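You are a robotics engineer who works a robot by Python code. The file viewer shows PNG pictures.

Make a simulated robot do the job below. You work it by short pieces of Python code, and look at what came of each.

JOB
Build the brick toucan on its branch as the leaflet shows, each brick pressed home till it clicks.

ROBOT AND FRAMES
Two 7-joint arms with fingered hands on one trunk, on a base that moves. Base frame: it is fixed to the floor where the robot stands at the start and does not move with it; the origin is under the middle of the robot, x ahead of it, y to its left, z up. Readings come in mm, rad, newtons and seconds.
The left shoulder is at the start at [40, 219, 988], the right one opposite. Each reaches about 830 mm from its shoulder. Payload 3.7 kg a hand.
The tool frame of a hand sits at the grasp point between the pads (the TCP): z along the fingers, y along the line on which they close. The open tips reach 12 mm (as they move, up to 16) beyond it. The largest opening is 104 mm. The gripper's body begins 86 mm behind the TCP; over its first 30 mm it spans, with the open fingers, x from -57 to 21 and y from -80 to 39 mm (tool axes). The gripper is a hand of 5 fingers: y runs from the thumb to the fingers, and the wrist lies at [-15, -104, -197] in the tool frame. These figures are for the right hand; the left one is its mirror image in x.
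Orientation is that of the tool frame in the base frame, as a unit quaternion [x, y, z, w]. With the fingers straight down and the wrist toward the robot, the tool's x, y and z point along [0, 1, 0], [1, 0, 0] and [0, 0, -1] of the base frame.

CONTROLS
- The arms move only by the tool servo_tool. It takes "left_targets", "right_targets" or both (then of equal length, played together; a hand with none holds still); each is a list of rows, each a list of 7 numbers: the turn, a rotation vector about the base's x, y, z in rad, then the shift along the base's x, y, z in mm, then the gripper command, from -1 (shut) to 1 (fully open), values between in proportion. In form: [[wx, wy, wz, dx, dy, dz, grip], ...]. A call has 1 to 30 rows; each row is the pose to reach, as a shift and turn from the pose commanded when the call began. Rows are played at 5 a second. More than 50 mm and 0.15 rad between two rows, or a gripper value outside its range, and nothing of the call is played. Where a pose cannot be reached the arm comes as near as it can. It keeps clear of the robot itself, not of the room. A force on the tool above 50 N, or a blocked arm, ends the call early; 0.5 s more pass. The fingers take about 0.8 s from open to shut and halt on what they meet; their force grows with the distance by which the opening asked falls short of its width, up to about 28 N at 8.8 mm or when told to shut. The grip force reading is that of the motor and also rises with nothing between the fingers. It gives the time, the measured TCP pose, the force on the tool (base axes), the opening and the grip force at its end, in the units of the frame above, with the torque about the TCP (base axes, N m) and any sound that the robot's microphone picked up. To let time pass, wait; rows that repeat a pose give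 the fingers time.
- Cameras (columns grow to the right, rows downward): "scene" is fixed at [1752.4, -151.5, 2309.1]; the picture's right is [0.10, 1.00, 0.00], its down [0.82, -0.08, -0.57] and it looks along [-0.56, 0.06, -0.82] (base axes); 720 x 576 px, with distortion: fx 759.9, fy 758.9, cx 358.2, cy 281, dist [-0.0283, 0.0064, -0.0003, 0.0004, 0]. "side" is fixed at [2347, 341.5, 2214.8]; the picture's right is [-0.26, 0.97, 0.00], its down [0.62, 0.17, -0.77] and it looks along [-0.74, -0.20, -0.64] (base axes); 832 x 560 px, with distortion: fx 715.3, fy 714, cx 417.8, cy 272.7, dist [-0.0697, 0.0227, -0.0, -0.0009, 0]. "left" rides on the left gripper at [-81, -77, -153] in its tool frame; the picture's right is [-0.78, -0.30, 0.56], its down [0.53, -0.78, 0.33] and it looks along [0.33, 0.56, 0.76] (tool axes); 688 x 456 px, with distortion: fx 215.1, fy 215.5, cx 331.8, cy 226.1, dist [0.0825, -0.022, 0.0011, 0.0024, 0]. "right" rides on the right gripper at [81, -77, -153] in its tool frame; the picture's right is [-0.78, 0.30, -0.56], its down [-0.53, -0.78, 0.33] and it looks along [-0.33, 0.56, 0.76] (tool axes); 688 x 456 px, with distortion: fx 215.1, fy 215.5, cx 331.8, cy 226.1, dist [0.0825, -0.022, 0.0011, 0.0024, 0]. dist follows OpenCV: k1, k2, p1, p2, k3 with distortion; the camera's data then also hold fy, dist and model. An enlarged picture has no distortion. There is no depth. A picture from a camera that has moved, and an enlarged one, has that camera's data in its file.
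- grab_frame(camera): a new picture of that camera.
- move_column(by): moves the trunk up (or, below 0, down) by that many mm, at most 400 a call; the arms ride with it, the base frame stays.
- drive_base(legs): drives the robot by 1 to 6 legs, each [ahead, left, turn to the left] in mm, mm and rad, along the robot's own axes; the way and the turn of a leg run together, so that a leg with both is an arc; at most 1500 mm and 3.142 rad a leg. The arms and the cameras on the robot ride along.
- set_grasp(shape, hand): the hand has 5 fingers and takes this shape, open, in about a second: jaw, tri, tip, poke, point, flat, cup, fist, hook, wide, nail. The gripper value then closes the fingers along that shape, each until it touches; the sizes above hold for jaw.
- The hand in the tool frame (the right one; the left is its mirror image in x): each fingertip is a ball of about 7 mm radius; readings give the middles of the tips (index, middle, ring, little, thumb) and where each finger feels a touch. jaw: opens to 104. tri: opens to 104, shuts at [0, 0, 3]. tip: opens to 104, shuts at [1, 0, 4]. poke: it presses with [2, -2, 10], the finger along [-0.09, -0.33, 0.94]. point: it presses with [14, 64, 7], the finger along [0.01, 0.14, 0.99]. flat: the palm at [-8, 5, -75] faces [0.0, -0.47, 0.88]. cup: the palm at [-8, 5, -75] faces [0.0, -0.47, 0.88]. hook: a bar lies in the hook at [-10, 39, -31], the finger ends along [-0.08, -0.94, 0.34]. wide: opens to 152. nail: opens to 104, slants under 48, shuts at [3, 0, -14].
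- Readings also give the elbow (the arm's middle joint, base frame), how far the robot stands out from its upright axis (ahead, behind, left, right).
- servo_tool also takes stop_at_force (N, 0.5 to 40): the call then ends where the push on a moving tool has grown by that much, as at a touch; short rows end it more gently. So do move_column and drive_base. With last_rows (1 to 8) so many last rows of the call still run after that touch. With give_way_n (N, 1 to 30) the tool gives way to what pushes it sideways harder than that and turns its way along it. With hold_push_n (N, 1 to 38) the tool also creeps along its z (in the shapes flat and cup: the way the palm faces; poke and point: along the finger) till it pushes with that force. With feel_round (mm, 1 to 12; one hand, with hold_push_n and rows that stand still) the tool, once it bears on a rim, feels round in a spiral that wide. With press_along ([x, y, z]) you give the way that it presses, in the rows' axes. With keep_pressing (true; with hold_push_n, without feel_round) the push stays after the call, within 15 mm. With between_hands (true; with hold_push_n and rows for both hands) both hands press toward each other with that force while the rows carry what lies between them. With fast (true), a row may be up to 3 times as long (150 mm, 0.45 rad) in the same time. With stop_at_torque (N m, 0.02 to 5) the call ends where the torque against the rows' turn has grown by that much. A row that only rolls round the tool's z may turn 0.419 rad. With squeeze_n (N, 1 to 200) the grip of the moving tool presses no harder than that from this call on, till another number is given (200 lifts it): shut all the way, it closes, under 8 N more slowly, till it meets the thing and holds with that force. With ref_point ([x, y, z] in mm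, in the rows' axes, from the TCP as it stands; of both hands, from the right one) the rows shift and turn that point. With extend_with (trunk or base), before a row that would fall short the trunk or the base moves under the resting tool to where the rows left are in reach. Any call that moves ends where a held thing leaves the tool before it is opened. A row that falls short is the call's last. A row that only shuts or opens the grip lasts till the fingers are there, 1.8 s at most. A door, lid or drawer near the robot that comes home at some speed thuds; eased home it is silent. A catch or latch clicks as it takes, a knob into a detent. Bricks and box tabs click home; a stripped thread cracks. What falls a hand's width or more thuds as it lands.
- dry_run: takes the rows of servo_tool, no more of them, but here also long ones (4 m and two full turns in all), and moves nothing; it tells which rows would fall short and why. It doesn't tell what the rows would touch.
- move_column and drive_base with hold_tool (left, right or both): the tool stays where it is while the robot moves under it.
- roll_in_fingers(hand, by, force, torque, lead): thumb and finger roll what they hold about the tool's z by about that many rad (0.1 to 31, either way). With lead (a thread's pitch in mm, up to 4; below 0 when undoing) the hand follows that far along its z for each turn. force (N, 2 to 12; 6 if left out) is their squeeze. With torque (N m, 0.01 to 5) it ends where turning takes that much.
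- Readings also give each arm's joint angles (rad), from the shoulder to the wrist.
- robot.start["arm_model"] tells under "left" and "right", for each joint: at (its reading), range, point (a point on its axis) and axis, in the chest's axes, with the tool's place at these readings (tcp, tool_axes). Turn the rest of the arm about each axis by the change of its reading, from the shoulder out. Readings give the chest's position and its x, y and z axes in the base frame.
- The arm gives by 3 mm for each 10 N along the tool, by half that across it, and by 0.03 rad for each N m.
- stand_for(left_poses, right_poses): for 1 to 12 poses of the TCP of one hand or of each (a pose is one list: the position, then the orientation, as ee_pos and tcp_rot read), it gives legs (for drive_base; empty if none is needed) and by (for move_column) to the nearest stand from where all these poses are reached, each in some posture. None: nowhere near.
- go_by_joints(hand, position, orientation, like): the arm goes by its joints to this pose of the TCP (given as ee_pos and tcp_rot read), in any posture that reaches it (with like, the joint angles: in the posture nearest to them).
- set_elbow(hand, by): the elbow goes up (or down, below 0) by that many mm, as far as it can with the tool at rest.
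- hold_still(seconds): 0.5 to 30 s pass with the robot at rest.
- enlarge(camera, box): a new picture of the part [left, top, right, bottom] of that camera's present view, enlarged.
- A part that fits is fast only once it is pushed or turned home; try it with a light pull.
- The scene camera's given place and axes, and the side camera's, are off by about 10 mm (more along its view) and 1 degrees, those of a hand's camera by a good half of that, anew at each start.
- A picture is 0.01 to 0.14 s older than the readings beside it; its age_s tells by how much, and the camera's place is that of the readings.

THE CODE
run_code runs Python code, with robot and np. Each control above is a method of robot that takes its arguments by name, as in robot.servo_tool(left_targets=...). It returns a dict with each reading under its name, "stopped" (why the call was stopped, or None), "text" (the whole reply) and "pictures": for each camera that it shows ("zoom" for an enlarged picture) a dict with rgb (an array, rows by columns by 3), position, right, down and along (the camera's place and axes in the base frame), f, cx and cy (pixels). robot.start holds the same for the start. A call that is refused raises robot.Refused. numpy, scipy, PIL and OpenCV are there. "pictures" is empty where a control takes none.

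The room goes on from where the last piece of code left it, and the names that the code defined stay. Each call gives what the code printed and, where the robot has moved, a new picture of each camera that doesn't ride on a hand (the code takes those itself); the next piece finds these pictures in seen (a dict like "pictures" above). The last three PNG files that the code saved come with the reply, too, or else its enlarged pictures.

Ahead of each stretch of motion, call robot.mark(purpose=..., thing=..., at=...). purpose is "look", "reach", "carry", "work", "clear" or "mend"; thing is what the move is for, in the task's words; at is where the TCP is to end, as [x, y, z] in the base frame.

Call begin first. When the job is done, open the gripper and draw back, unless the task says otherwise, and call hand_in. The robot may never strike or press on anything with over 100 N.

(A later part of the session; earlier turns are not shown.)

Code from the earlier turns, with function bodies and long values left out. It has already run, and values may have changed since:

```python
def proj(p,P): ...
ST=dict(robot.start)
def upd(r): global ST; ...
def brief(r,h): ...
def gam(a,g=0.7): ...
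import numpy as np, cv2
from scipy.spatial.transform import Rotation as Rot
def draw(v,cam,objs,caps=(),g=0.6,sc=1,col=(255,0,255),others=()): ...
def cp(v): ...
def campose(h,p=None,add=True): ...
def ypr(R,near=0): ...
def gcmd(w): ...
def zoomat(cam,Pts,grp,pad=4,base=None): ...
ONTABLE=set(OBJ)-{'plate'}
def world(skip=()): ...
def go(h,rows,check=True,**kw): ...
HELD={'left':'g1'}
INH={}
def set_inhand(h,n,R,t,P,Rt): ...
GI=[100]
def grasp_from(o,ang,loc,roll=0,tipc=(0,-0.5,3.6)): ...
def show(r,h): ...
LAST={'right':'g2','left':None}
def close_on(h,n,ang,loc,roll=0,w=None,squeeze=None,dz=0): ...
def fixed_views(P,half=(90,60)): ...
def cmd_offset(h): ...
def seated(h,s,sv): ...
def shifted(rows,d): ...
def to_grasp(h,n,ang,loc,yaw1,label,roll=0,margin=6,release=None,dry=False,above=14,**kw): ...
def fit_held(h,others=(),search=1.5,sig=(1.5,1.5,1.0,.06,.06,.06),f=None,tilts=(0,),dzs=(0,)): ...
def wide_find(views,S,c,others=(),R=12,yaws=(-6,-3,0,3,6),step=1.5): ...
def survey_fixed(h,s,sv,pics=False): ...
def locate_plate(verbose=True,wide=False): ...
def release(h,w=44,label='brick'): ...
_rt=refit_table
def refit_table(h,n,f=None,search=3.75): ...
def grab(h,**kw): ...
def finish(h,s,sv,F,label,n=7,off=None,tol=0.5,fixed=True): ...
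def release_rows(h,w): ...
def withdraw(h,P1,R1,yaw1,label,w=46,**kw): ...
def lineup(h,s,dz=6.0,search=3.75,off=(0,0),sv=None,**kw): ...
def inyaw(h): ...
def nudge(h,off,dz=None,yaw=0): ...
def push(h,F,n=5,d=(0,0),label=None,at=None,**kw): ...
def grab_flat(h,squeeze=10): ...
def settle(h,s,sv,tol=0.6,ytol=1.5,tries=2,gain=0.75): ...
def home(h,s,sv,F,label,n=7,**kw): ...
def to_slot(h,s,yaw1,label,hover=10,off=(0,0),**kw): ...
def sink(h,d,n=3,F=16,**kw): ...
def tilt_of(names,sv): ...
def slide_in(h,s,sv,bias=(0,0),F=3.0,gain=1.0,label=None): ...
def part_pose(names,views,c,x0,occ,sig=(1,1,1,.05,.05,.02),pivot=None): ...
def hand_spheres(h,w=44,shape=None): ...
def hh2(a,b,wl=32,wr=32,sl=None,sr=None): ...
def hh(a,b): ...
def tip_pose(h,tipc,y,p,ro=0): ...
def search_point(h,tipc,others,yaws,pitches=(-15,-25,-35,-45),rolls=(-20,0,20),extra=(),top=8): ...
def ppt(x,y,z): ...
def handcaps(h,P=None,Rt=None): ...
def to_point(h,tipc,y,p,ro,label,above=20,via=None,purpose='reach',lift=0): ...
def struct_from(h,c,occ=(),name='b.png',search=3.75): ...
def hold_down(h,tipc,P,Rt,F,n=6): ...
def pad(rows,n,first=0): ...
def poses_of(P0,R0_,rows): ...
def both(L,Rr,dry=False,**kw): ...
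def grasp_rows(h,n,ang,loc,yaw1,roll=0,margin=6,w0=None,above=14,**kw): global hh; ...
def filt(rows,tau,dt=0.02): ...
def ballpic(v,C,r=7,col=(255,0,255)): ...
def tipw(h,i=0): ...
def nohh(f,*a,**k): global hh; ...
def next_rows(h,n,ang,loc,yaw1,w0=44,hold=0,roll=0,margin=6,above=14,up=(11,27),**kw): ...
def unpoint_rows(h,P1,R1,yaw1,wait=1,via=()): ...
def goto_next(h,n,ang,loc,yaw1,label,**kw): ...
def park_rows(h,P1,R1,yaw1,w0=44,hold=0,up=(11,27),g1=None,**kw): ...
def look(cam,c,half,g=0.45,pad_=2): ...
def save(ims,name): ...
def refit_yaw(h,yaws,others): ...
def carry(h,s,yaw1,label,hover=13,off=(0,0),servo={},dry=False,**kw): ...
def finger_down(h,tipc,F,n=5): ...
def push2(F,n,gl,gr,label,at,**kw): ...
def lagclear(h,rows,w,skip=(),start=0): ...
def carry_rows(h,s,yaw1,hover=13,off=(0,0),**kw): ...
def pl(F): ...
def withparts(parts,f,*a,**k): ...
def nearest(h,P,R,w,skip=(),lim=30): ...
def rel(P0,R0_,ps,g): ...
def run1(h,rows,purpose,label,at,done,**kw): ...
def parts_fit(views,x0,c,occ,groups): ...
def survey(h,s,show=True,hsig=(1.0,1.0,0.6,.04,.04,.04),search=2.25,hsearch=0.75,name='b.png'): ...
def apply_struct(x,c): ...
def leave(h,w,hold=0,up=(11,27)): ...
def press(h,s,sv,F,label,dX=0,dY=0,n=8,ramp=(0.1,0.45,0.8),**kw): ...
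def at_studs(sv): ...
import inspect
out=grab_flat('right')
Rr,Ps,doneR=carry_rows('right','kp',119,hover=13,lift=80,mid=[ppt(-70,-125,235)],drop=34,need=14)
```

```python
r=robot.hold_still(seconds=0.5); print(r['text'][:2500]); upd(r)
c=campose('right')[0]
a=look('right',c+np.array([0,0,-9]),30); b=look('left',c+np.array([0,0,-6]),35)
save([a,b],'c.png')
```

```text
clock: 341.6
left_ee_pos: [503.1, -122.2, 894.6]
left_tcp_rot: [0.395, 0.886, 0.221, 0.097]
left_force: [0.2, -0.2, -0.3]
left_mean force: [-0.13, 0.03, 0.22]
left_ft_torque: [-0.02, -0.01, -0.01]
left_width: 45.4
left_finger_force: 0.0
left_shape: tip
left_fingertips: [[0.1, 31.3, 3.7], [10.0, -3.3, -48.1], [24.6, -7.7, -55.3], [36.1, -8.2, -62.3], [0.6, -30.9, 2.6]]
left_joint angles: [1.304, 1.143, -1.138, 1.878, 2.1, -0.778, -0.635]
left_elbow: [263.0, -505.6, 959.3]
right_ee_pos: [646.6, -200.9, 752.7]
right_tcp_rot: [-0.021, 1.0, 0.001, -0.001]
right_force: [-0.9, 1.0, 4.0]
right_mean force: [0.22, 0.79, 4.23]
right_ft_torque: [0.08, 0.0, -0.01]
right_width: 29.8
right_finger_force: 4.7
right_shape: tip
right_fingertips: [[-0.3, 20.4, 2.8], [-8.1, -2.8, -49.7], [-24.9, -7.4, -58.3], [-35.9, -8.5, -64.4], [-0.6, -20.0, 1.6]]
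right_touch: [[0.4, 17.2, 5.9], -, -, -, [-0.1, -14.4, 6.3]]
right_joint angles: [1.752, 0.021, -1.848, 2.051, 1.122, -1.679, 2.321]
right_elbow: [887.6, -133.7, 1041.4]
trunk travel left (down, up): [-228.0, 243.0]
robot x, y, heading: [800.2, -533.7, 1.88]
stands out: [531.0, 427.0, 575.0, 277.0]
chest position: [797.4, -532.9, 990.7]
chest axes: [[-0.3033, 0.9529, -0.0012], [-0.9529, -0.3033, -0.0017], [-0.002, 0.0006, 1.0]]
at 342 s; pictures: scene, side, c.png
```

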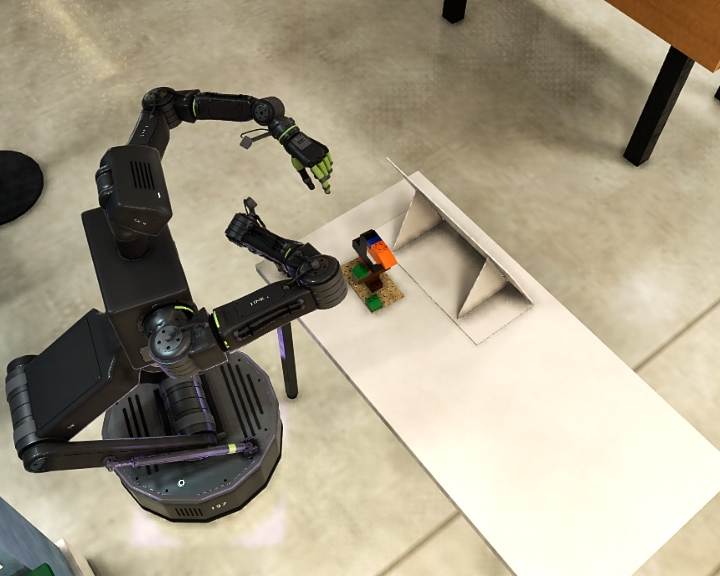

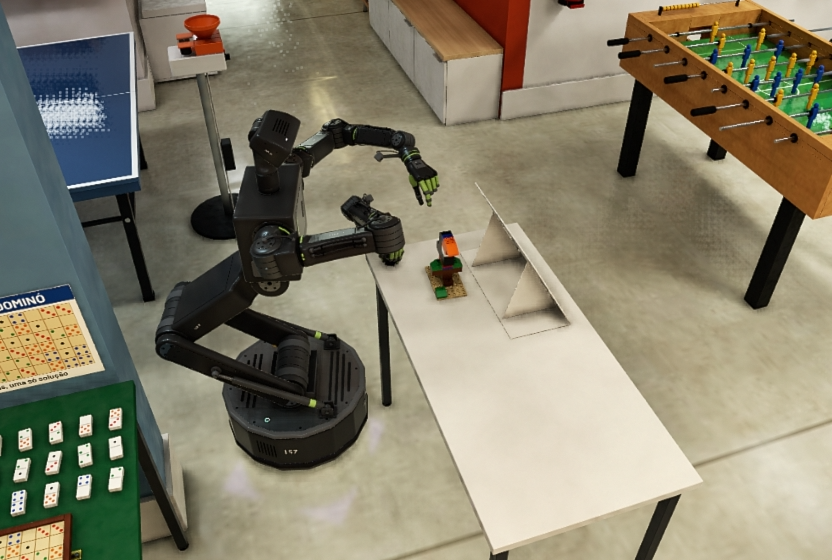

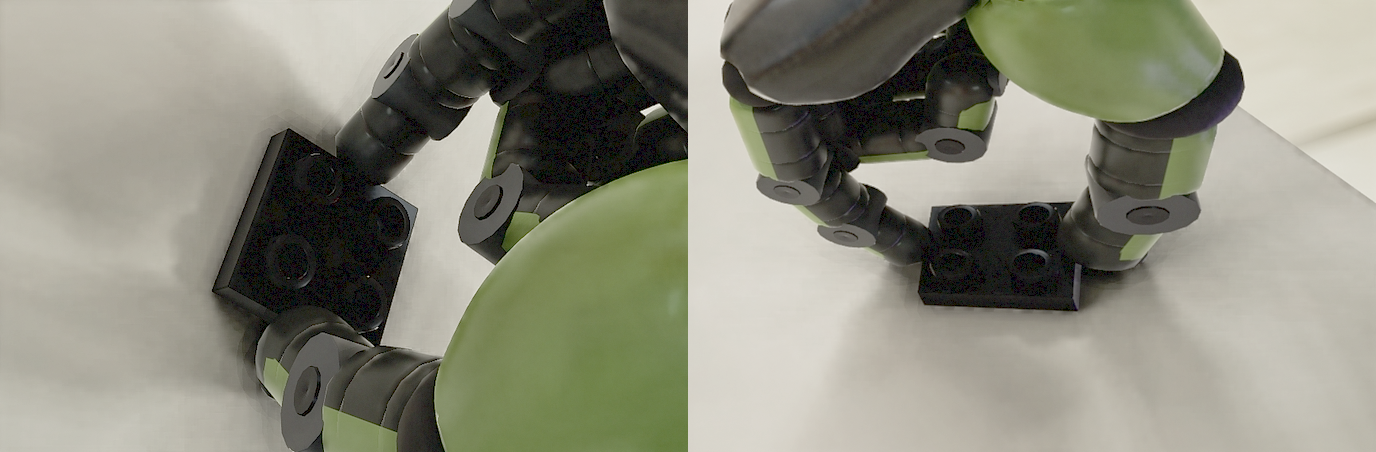

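```python
robot.mark(purpose='carry',thing='black 2x2 plate',at=[float(x) for x in Ps])
r=upd(robot.servo_tool(right_targets=[[0,0,0,0,0,z,-1] for z in(3,8,15)])); show(r,'right'); print(r.get('right_touch'),r['right_fingertips'],r['right_finger_force'])
_=fit_held('right',sig=(1.5,1.5,2.5,.06,.06,.06),others=world(),dzs=(-1.5,-3,-4.5),search=2.25)
print(INH['right'])
c=campose('right')[0]
a=look('right',c+np.array([0,0,-9]),30); b=look('left',c+np.array([0,0,-9]),35)
save([a,b],'c.png')
```

```text
t 342.9 stop: stopped in row 3 (right hand): the held thing left the tool; the commanded pose is now the measured one | pos [646.3, -202.0, 765.3] F [-0.6, -0.6, 0.0] T [-0.02, 0.02, 0.03] w 8.8 ff 0.0 {}
['stopped in row 3 (right hand): the held thing left the tool; the commanded pose is now the measured one'] None [1.6, 12.1, 3.8] [0.0, -12.2, 2.4]
None [[1.6, 12.1, 3.8], [-8.1, -4.3, -46.7], [-24.8, -6.9, -56.1], [-35.4, -8.3, -62.6], [0.0, -12.2, 2.4]] 0.0
held 0 -4.5 [-0.44, -0.61, -5.79, -0.52, 0.41, -1.19] {'n': 100, 'inl': 0.75, 'sd': [0.33, 0.32, 0.85, 0.94, 0.61, 0.39]} in tool [ 1.12 -0.49 22.82]
(('p', 2, 2), array([[-0.01,  1.  ,  0.  ],
       [ 1.  ,  0.01,  0.01],
       [ 0.01,  0.  , -1.  ]]), array([ 1.12, -0.49, 22.82]))
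at 343 s; pictures: scene, side, c.png
```

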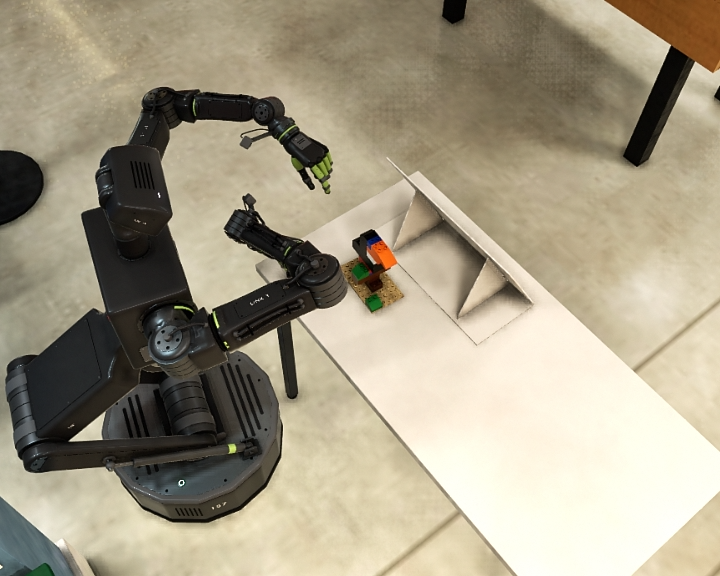

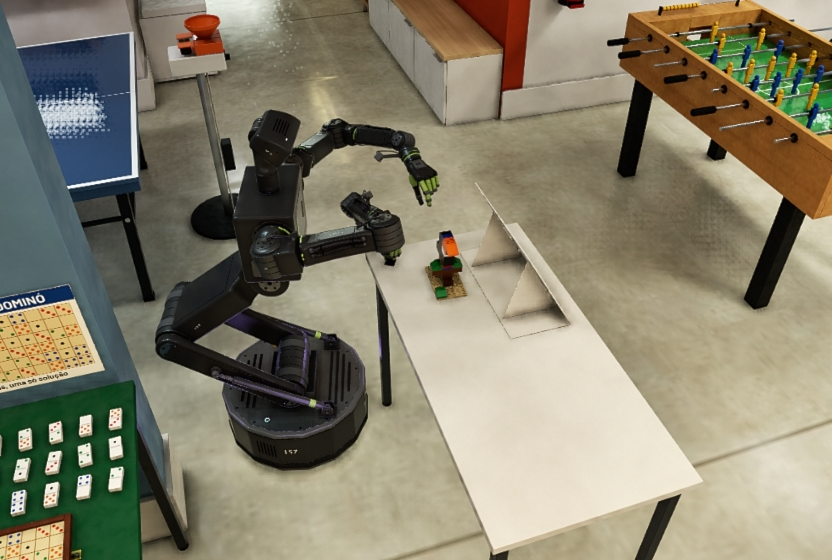

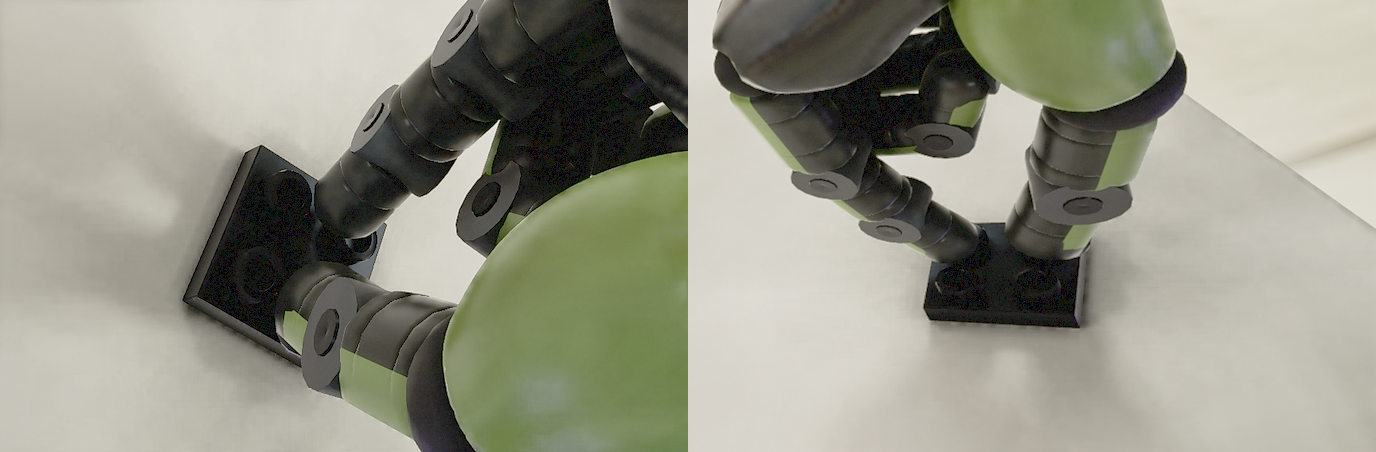

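```python
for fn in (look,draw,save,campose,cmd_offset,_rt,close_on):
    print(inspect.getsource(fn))
print(campose('right'),ST['right_ee_pos'],ST['right_fingertips'])
```

```text
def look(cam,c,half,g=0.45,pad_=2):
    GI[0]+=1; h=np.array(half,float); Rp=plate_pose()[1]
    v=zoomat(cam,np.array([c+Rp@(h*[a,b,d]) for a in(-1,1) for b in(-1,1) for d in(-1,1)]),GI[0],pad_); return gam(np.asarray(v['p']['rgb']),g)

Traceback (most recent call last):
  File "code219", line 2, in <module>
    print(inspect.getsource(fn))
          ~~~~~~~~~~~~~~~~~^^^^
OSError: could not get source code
at 343 s; pictures: none, as the robot has not moved
```

```python
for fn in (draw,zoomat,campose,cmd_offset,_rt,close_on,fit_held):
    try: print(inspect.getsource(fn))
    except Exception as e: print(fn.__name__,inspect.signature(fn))
print(campose('right'),ST['right_ee_pos'],ST['right_fingertips'])
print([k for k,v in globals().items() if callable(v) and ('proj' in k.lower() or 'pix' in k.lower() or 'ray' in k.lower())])
```

```text
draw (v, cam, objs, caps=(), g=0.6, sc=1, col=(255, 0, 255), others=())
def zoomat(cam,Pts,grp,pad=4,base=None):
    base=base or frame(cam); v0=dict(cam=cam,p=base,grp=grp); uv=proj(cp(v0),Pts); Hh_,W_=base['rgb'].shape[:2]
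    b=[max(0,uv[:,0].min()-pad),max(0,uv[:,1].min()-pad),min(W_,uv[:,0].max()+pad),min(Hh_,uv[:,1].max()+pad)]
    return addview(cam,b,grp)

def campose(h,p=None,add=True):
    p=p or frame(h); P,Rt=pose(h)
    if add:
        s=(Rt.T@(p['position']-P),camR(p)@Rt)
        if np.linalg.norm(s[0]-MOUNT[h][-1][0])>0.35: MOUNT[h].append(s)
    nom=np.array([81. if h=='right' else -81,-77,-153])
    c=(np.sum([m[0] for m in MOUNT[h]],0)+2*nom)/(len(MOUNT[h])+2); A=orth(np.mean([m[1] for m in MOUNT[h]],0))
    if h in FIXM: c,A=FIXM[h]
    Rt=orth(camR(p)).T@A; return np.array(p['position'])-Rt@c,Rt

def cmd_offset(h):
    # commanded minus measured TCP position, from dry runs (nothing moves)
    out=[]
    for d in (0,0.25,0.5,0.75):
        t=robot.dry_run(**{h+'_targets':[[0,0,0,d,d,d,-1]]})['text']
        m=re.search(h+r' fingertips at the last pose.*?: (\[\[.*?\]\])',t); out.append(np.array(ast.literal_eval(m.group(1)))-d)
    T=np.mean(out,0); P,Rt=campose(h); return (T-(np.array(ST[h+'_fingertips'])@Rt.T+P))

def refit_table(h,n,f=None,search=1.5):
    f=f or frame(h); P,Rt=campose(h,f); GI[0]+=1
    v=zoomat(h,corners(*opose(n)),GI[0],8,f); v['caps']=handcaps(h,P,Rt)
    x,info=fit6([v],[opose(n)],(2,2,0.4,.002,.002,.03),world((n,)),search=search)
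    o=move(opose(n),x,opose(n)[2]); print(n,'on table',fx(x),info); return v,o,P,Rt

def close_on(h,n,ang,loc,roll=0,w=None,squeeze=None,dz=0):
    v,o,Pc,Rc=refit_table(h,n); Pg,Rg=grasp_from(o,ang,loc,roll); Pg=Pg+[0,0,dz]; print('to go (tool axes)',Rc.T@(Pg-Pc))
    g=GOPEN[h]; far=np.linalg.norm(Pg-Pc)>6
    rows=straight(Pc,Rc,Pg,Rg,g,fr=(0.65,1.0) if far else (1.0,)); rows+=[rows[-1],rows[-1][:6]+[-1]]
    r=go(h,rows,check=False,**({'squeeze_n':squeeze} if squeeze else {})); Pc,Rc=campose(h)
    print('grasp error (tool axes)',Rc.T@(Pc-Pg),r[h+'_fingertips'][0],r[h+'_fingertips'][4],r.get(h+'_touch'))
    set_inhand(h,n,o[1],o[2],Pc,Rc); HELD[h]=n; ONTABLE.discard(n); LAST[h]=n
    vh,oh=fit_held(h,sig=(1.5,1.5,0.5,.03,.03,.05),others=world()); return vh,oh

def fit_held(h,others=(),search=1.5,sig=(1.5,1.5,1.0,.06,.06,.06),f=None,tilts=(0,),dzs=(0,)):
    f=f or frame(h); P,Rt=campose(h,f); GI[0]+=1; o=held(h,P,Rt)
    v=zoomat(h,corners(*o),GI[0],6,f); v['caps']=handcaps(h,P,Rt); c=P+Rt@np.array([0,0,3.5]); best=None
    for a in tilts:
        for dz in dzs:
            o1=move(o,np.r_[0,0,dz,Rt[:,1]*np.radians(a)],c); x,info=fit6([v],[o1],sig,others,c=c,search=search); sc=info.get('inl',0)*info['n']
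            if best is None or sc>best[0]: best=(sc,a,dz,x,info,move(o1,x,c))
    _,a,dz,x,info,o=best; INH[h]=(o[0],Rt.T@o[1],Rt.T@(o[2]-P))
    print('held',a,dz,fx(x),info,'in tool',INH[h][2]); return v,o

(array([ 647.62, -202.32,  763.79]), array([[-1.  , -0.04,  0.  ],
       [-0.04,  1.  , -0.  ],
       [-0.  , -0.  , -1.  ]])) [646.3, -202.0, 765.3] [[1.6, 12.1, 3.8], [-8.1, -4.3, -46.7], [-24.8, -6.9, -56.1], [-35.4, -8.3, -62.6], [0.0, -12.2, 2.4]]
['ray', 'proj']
at 343 s; pictures: none, as the robot has not moved
```

```python
HELD['right']=None if 'right' in HELD else None
print(HELD,ONTABLE)
ONTABLE.add('kp')
v,o,Pc,Rc=refit_table('right','kp'); print(o[2],ypr(Rc,93),Pc)
import cv2
def tipview(cam,half=16,c=None,g=0.45):
    P,Rt=campose('right'); T=np.array(ST['right_fingertips'])[[0,4]]@Rt.T+P
    c=T.mean(0) if c is None else c; GI[0]+=1
    v=zoomat(cam,np.array([c+Rt@(np.array([half*0.6,half*1.5,half*0.7])*[a,b,d]) for a in(-1,1) for b in(-1,1) for d in(-1,1)]),GI[0],2)
    im=np.ascontiguousarray(gam(np.asarray(v['p']['rgb']),g)); C=cp(v)
    for t in T:
        d=t-np.array(v['p']['position']); d/=np.linalg.norm(d); a=np.cross(d,[0,0,1]); a/=np.linalg.norm(a); b=np.cross(d,a)
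        uv=proj(C,np.array([t+7*(a*np.cos(s)+b*np.sin(s)) for s in np.linspace(0,2*np.pi,36)]))
        for u in uv: cv2.circle(im,(int(u[0]),int(u[1])),1,(255,0,255),-1)
    return im
save([tipview('right'),tipview('left')],'c.png')
```

```text
{'right': None} set()
kp on table [0.14, -2.39, 0.14, 0.01, -0.02, -0.89] {'n': 97, 'inl': 0.79, 'sd': [0.14, 0.15, 0.32, 0.11, 0.11, 0.31]}
[ 646.95 -202.37  739.87] [92.47  0.13 -0.02] [ 647.62 -202.32  763.79]
at 343 s; pictures: c.png
```

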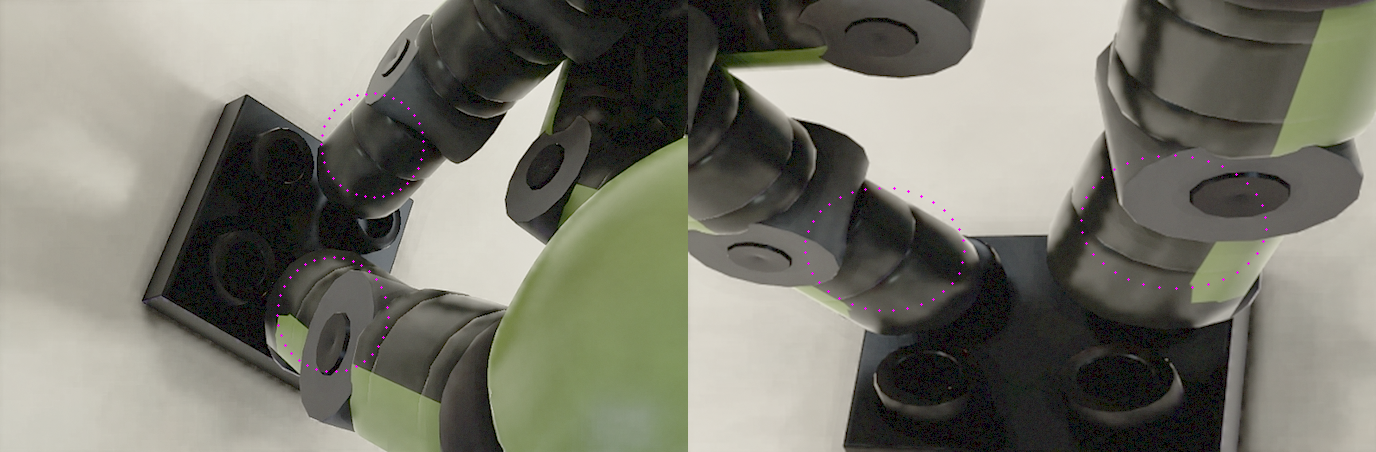

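```python
HELD.pop('right',None)
print('cmd offset',cmd_offset('right').mean(0))
co=cmd_offset('right').mean(0)
Pg,Rg=grasp_from(o,0,(0,0,10.5),0); d=Pg-Pc; w=Rot.from_matrix(Rg@Rc.T).as_rotvec(); print(d,w)
g=gcmd(42)
robot.mark(purpose='mend',thing='black 2x2 plate: grip again',at=[float(x) for x in Pg])
rows=[[0,0,0,0,0,3.0,gcmd(18)],[*(w*.5),d[0]*.5,d[1]*.5,4.0,gcmd(34)],[*w,d[0],d[1],3.0,g],[*w,d[0],d[1],d[2]*.5,g],[*w,d[0],d[1],d[2],g]]
rows=[[float(x) for x in r_] for r_ in rows]
r=go('right',rows,check=False); print(r.get('right_touch'),r['right_fingertips'][0],r['right_fingertips'][4],campose('right')[0]-o[2])
r=upd(robot.servo_tool(right_targets=[[0,0,0,0,0,0,g]]*3,hold_push_n=4,press_along=[0,0,-1])); show(r,'right'); print(r.get('right_touch'),campose('right')[0]-o[2])
save([tipview('right',22),tipview('left',22)],'c.png')
```

```text
cmd offset [-0.08  0.57 -0.66]
[-0.69  0.45 -9.82] [ 0.    0.   -0.01]
t 344.4 stop: None | pos [646.1, -201.3, 753.2] F [-0.3, 0.0, 0.3] T [0.0, -0.05, -0.02] w 39.5 ff 0.0 {}
None [0.3, 28.1, 3.4] [0.1, -29.5, 3.3] [-1.42  1.71 14.64]
t 345.1 stop: None | pos [646.3, -201.9, 752.0] F [0.5, 0.1, 4.7] T [0.09, 0.01, -0.01] w 39.5 ff 0.1 {}
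[] [0.22, 0.0, 1.7] [0.3, 28.1, 3.4] [0.1, -29.5, 3.3]
[[3.4, 29.6, 12.5], None, None, None, None] [ 0.05  1.27 11.97]
at 345 s; pictures: scene, side, c.png
```

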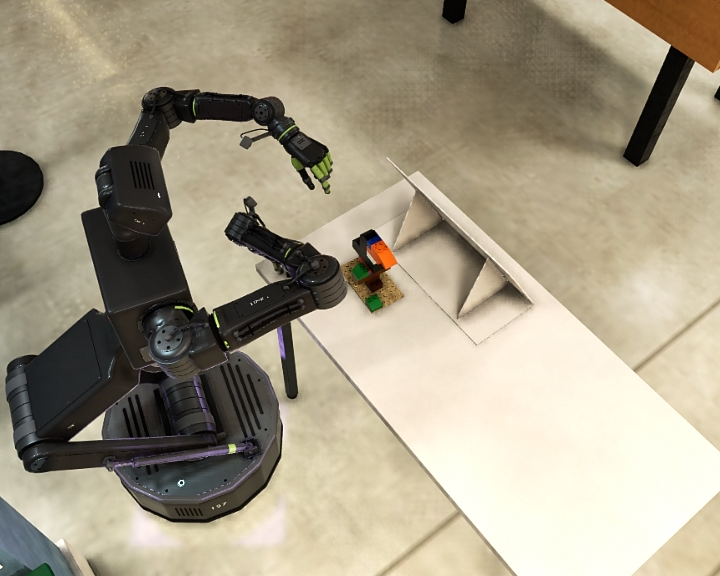

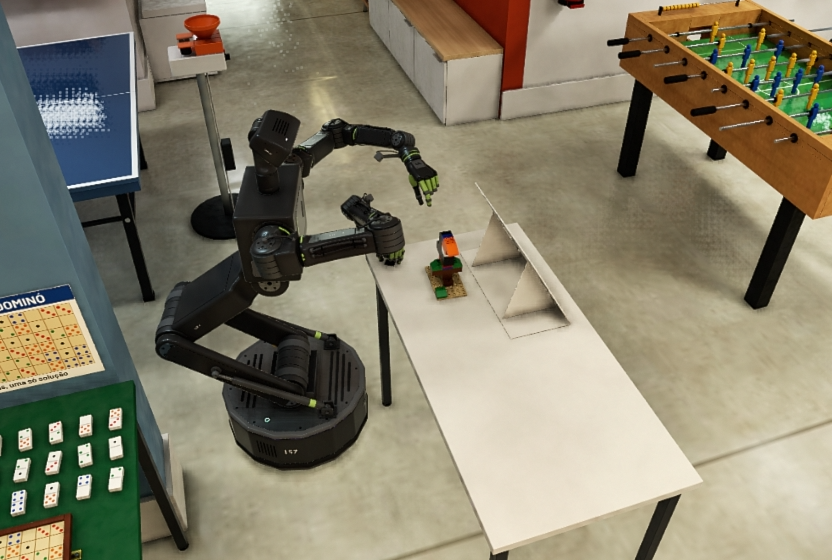

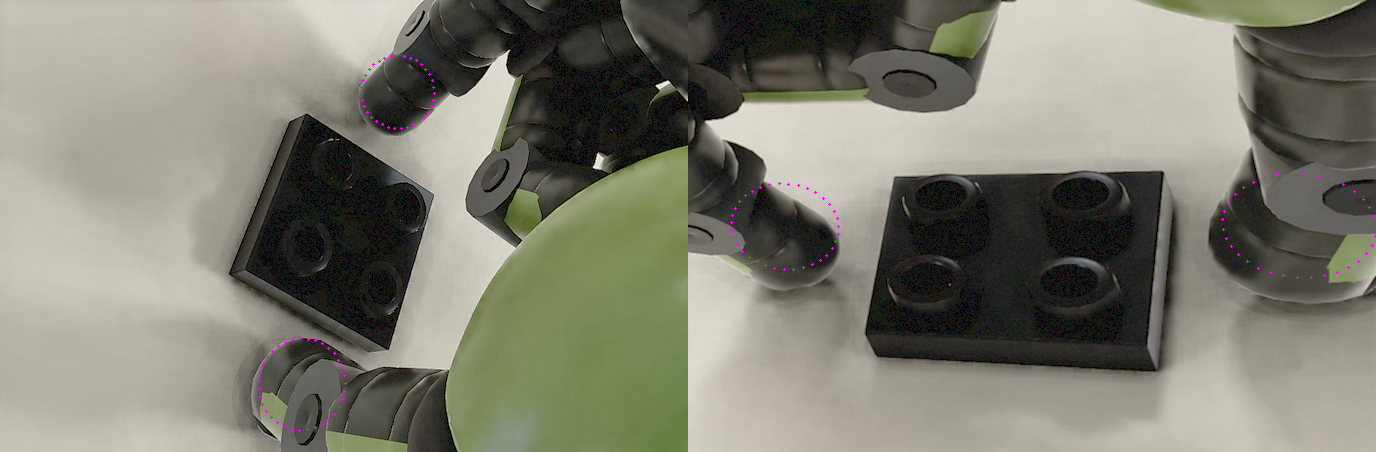

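```python
r=upd(robot.servo_tool(right_targets=[[0,0,0,0,0,0,-1]]*9,hold_push_n=2,press_along=[0,0,-1],squeeze_n=10)); show(r,'right'); print(r.get('right_touch'),campose('right')[0]-o[2])
save([tipview('right',22),tipview('left',22)],'c.png')
```

```text
t 347.9 stop: None | pos [645.0, -201.3, 756.4] F [1.1, 0.4, 2.5] T [-0.03, 0.02, 0.0] w 21.3 ff 9.8 {}
[] [0.31, 0.69, 3.63] [1.2, 15.7, 2.8] [-0.3, -14.8, 1.7]
[[-3.0, 14.9, 10.3], None, None, None, [-3.5, -16.7, 9.9]] [-1.19  1.13 16.67]
at 348 s; pictures: scene, side, c.png
```

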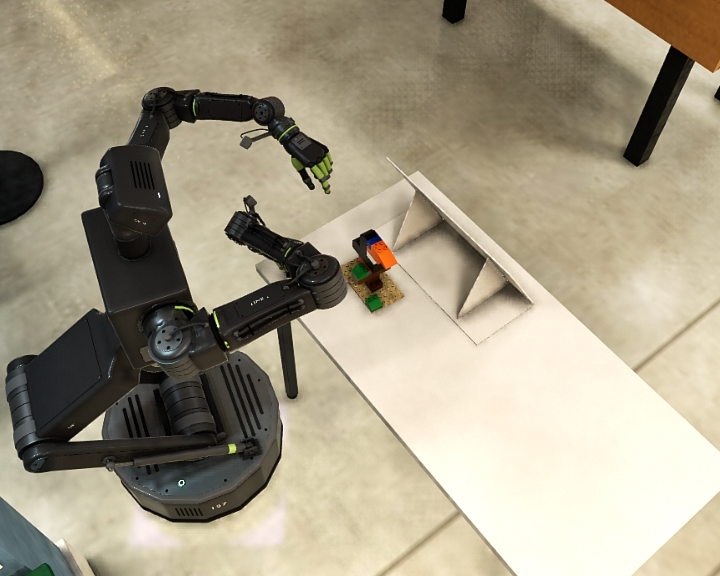

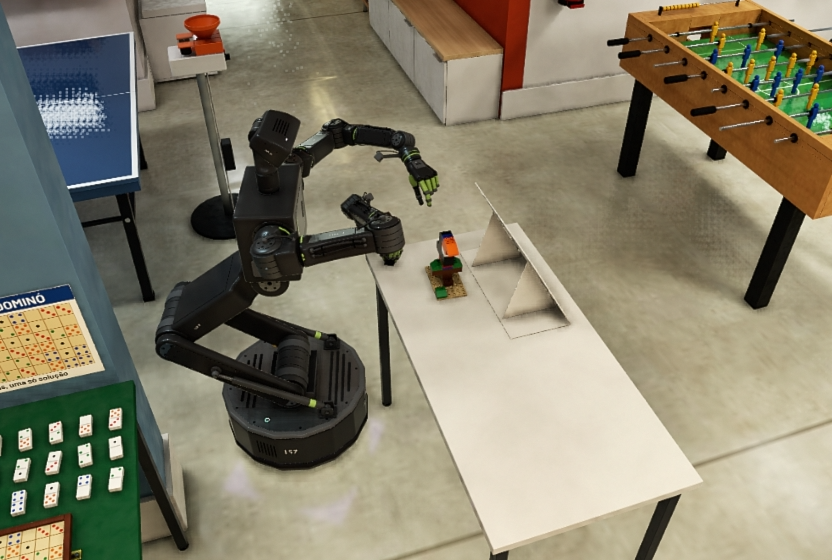

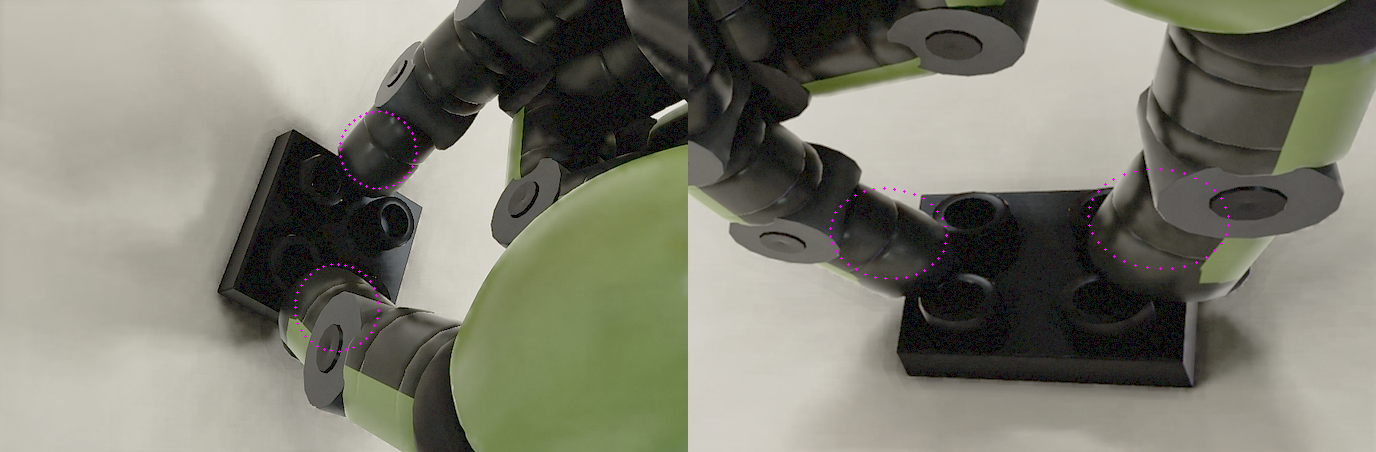

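```python
v,o,Pc,Rc=refit_table('right','kp'); set_inhand('right','kp',o[1],o[2],Pc,Rc); HELD['right']='kp'; ONTABLE.discard('kp'); LAST['right']='kp'; print(INH['right'][2])
robot.mark(purpose='carry',thing='black 2x2 plate',at=[float(x) for x in Ps])
r=upd(robot.servo_tool(right_targets=[[0,0,0,0,0,z,-1] for z in(1.5,4,8,14)])); show(r,'right'); print(r.get('right_touch'))
_=fit_held('right',sig=(1.5,1.5,2.5,.06,.06,.06),others=world(),dzs=(0,-1.5),search=2.25)
print(INH['right'])
save([tipview('right',22),tipview('left',22)],'c.png')
```

```text
kp on table [-0.53, -2.49, 0.16, 0.01, -0.02, 0.11] {'n': 92, 'inl': 0.55, 'sd': [0.17, 0.2, 0.35, 0.11, 0.11, 0.34]}
[-0.46 -1.24 16.65]
t 349.1 stop: None | pos [646.3, -202.2, 769.5] F [-0.9, 0.1, -0.1] T [-0.02, 0.0, 0.01] w 21.3 ff 9.7 {}
[] None [1.2, 15.7, 2.8] [0.1, -16.6, 2.4]
[[-3.8, 15.1, 10.0], None, None, None, [-4.9, -17.1, 10.5]]
held 0 -1.5 [-0.72, -0.92, 1.64, 1.36, -3.66, 0.54] {'n': 92, 'inl': 0.82, 'sd': [0.27, 0.27, 0.68, 0.83, 0.58, 0.28]} in tool [-0.67 -1.81 16.47]
(('p', 2, 2), array([[ 0.02,  1.  ,  0.06],
       [ 1.  , -0.02, -0.02],
       [-0.02,  0.06, -1.  ]]), array([-0.67, -1.81, 16.47]))
at 349 s; pictures: scene, side, c.png
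```

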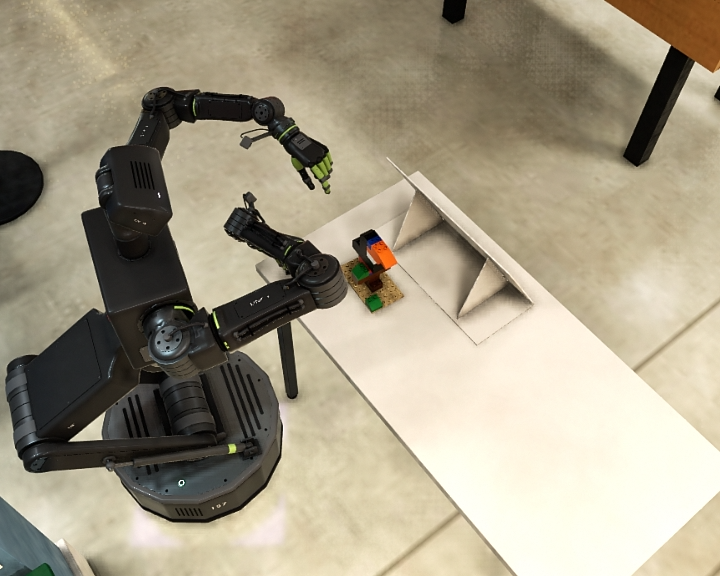

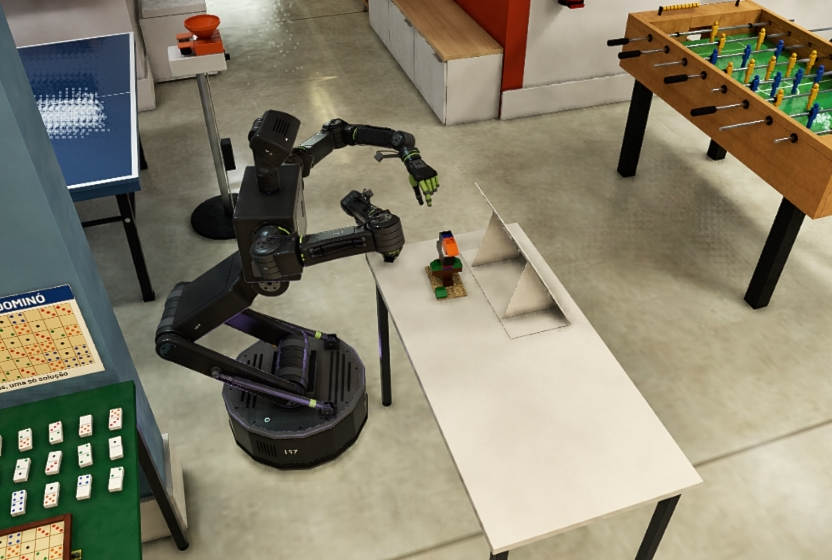

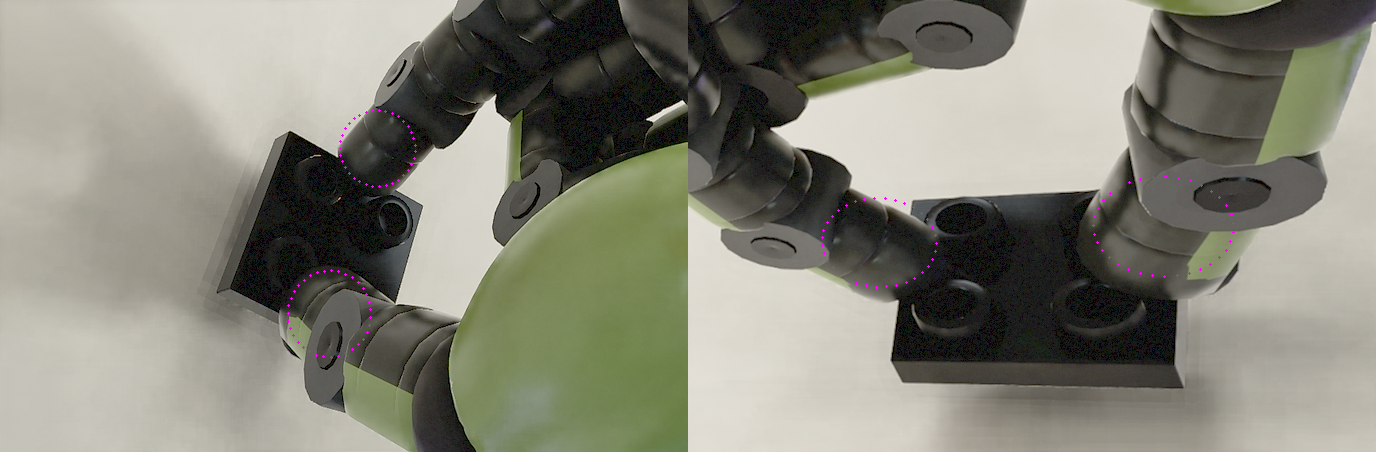

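```python
r=upd(robot.hold_still(seconds=2)); show(r,'right'); print(r.get('right_touch'))
_=fit_held('right',sig=(1.5,1.5,1.0,.06,.06,.06),others=world(),search=1.5)
print(INH['right'])
Rr,Ps,doneR=carry_rows('right','kp',119,hover=13,lift=70,mid=[ppt(-70,-125,238)],drop=34,need=14)
print(np.round(np.array(Rr),3))
print(robot.dry_run(right_targets=Rr)['text'])
save([tipview('right',22),tipview('left',22)],'c.png')
```

```text
t 351.1 stop: None | pos [646.3, -202.2, 769.4] F [0.4, -0.6, -0.2] T [-0.02, 0.03, -0.01] w 21.3 ff 10.0 {}
[] [-0.19, -0.14, 0.08] [1.2, 15.7, 2.8] [0.1, -16.6, 2.4]
[[-4.2, 15.0, 10.2], None, None, None, [-5.6, -17.0, 9.8]]
held 0 0 [-0.04, 0.01, 0.07, -0.04, -0.08, -0.03] {'n': 87, 'inl': 0.84, 'sd': [0.24, 0.24, 0.57, 0.78, 0.55, 0.3]} in tool [-0.65 -1.82 16.4 ]
(('p', 2, 2), array([[ 0.02,  1.  ,  0.07],
       [ 1.  , -0.02, -0.02],
       [-0.02,  0.07, -1.  ]]), array([-0.65, -1.82, 16.4 ]))
seat tool [691.62  -5.1  941.7 ] [116.43   1.25   3.76] finger room at seat 2.3
plan rows 11 extra 0 clear [94, 104, 104, 98, 92, 75, 54, 39, 36, 21, 9] leaf 90 other hand 999
lagged [86, 87, 90, 95, 102, 101, 101, 101, 96, 92, 85, 75, 62, 49, 41, 35, 32, 27, 21, 15, 12, 10, 9, 9] leaf 84
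[[ -0.     0.     0.    -0.12   0.07  23.25  -1.  ]
 [ -0.     0.01   0.03   1.75   2.37  59.48  -1.  ]
 [ -0.01   0.01   0.08   9.48  11.85  98.72  -1.  ]
 [ -0.01   0.02   0.14  19.75  24.47 136.49  -1.  ]
 [ -0.01   0.03   0.21  30.3   42.4  171.76  -1.  ]
 [ -0.02   0.04   0.27  38.42  71.73 198.94  -1.  ]
 [ -0.03   0.05   0.34  42.49 110.01 212.6   -1.  ]
 [ -0.03   0.06   0.39  43.57 150.65 215.56  -1.  ]
 [ -0.04   0.06   0.42  44.3  183.69 213.05  -1.  ]
 [ -0.04   0.06   0.43  44.58 196.35 197.8   -1.  ]
 [ -0.04   0.06   0.43  44.58 196.35 185.7   -1.  ]]
every row is in reach
right fingertips at the last pose, as now bent (base frame): [[683.0, 8.0, 952.0], [703.0, -1.0, 1012.0], [719.0, 5.0, 1018.0], [731.0, 9.0, 1022.0], [698.0, -20.0, 953.0]]
at 351 s; pictures: scene, side, c.png
```

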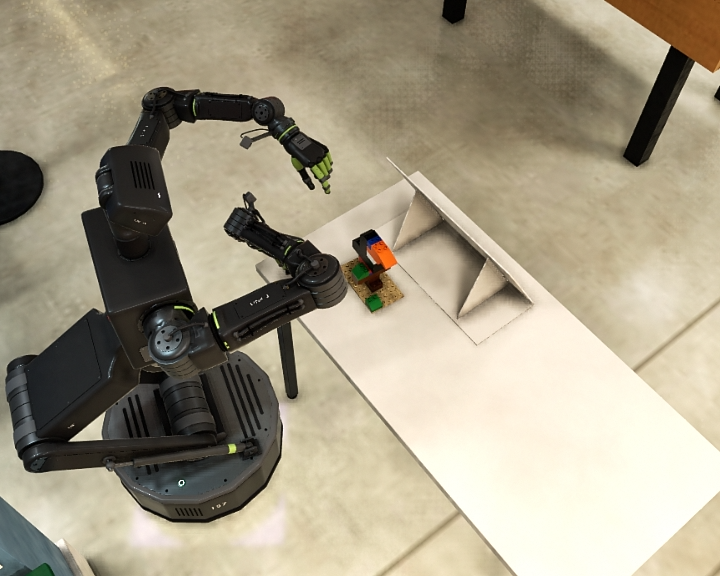

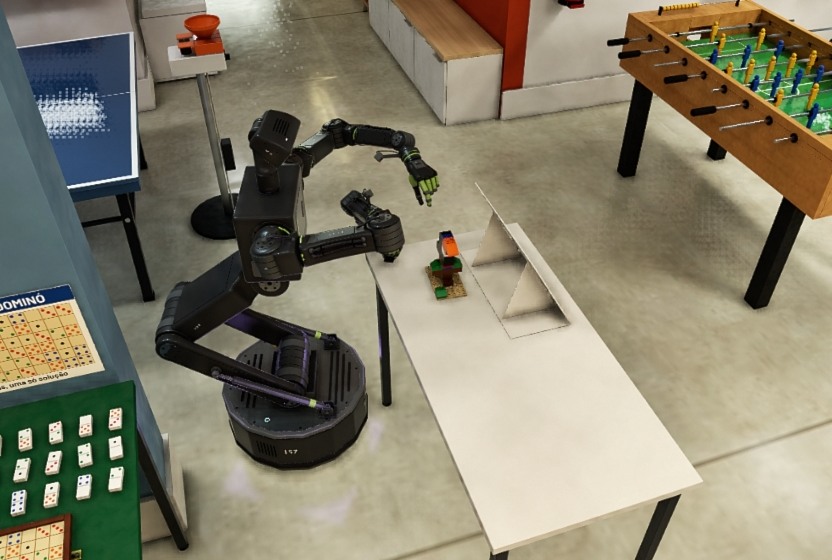

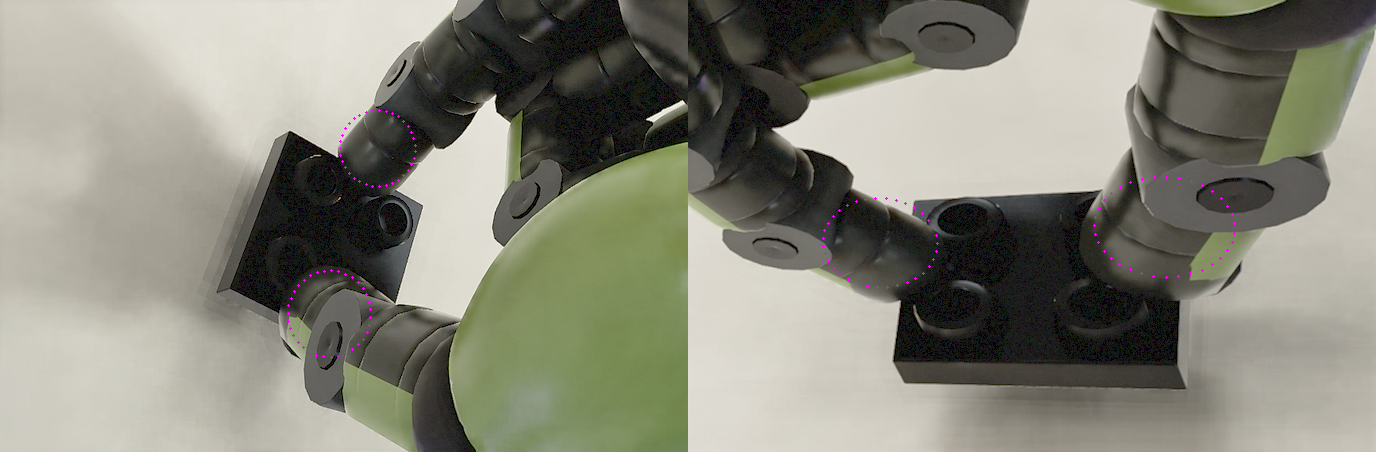

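```python
r=run1('right',Rr,'carry','black 2x2 plate',Ps,doneR); print(r.get('right_touch'),r['right_elbow'])
sv=survey('right','kp',search=3.75,hsearch=1.5,show=True)
```

```text
other hand 73
t 353.7 stop: None | pos [691.3, -6.2, 957.2] F [-0.6, 0.0, -0.3] T [-0.02, 0.0, 0.04] w 21.3 ff 9.7 {}
[[-3.8, 15.0, 9.8], None, None, None, [-5.1, -16.7, 9.3]] [1037.8, -125.8, 1076.4]
held 0 0 [-0.26, -0.22, -0.03, 0.4, -0.71, 0.07] {'n': 100, 'inl': 0.76, 'sd': [0.1, 0.22, 0.45, 0.65, 0.59, 0.25]} in tool [-0.51 -1.89 16.45]
top [-0.17, -1.34, -0.11, 0.18, 0.28, -0.31] {'n': 1164, 'inl': 0.73, 'sd': [0.04, 0.08, 0.19, 0.06, 0.07, 0.04]} 
 brick off seat (plate XYZ) [-0.9  -0.19 14.82] turn [-0.21 -0.62  0.35]
at 354 s; pictures: scene, side, b.png
```

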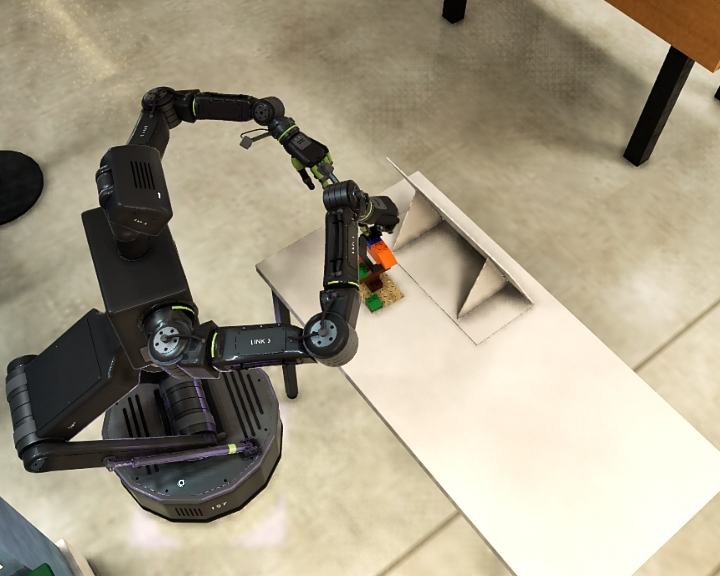

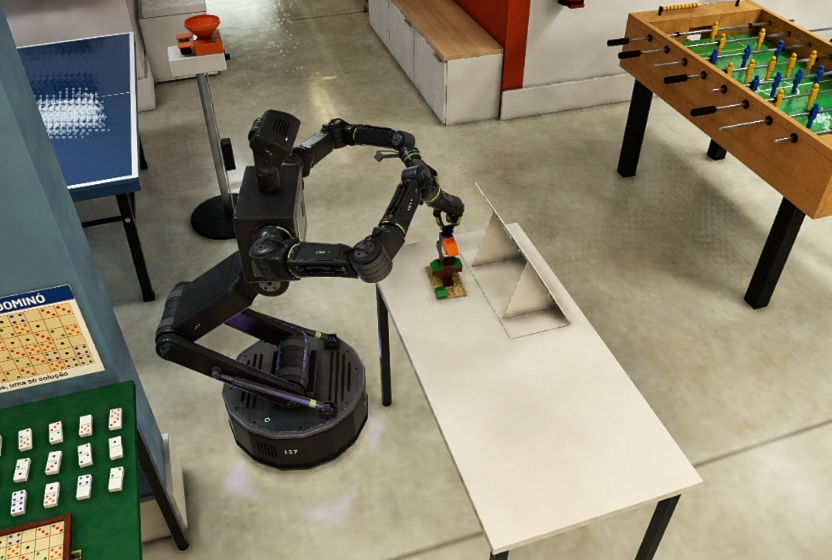

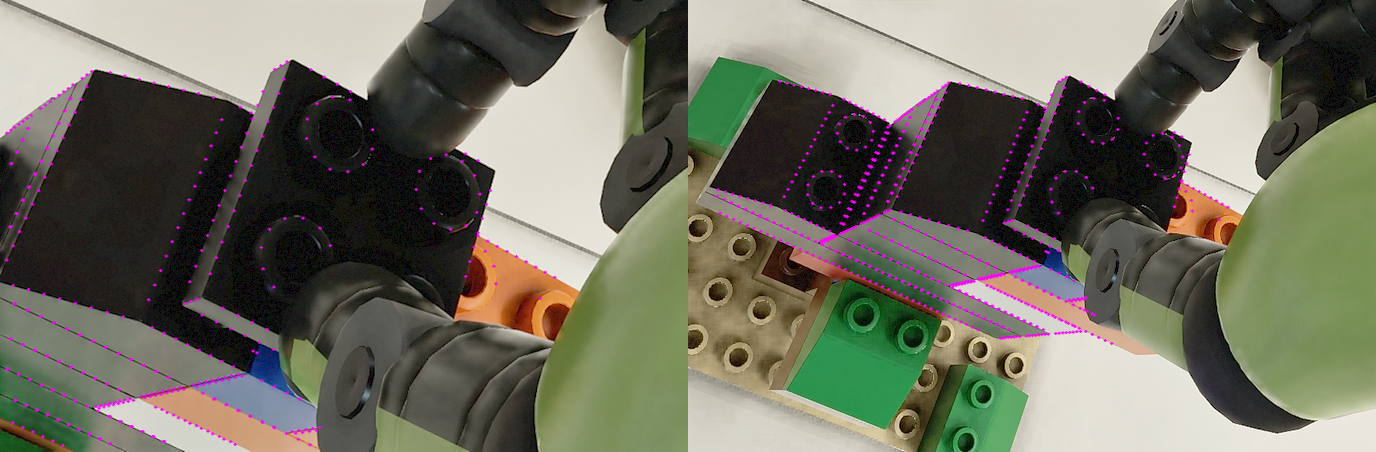

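```python
sv=lineup('right','kp',dz=6.2,sv=sv)
a=look('left',ppt(0,0,186),(30,18,16)); b=look('right',ppt(0,0,186),(30,18,16))
save([a,b],'c.png')
```

```text
t 354.7 stop: None | pos [691.8, -4.5, 947.1] F [0.3, 0.2, -1.2] T [0.01, 0.0, 0.02] w 21.3 ff 9.5 {}
held 0 0 [-0.01, 0.0, 0.01, 0.0, -0.07, -0.01] {'n': 89, 'inl': 0.82, 'sd': [0.12, 0.23, 0.46, 0.69, 0.62, 0.28]} in tool [-0.52 -1.89 16.44]
top [-0.06, 1.45, 0.34, 0.25, 0.2, -0.05] {'n': 1155, 'inl': 0.74, 'sd': [0.05, 0.08, 0.17, 0.07, 0.07, 0.04]} 
 brick off seat (plate XYZ) [0.27 1.24 4.94] turn [-0.03 -0.32 -0.18]
at 355 s; pictures: scene, side, b.png, c.png
```

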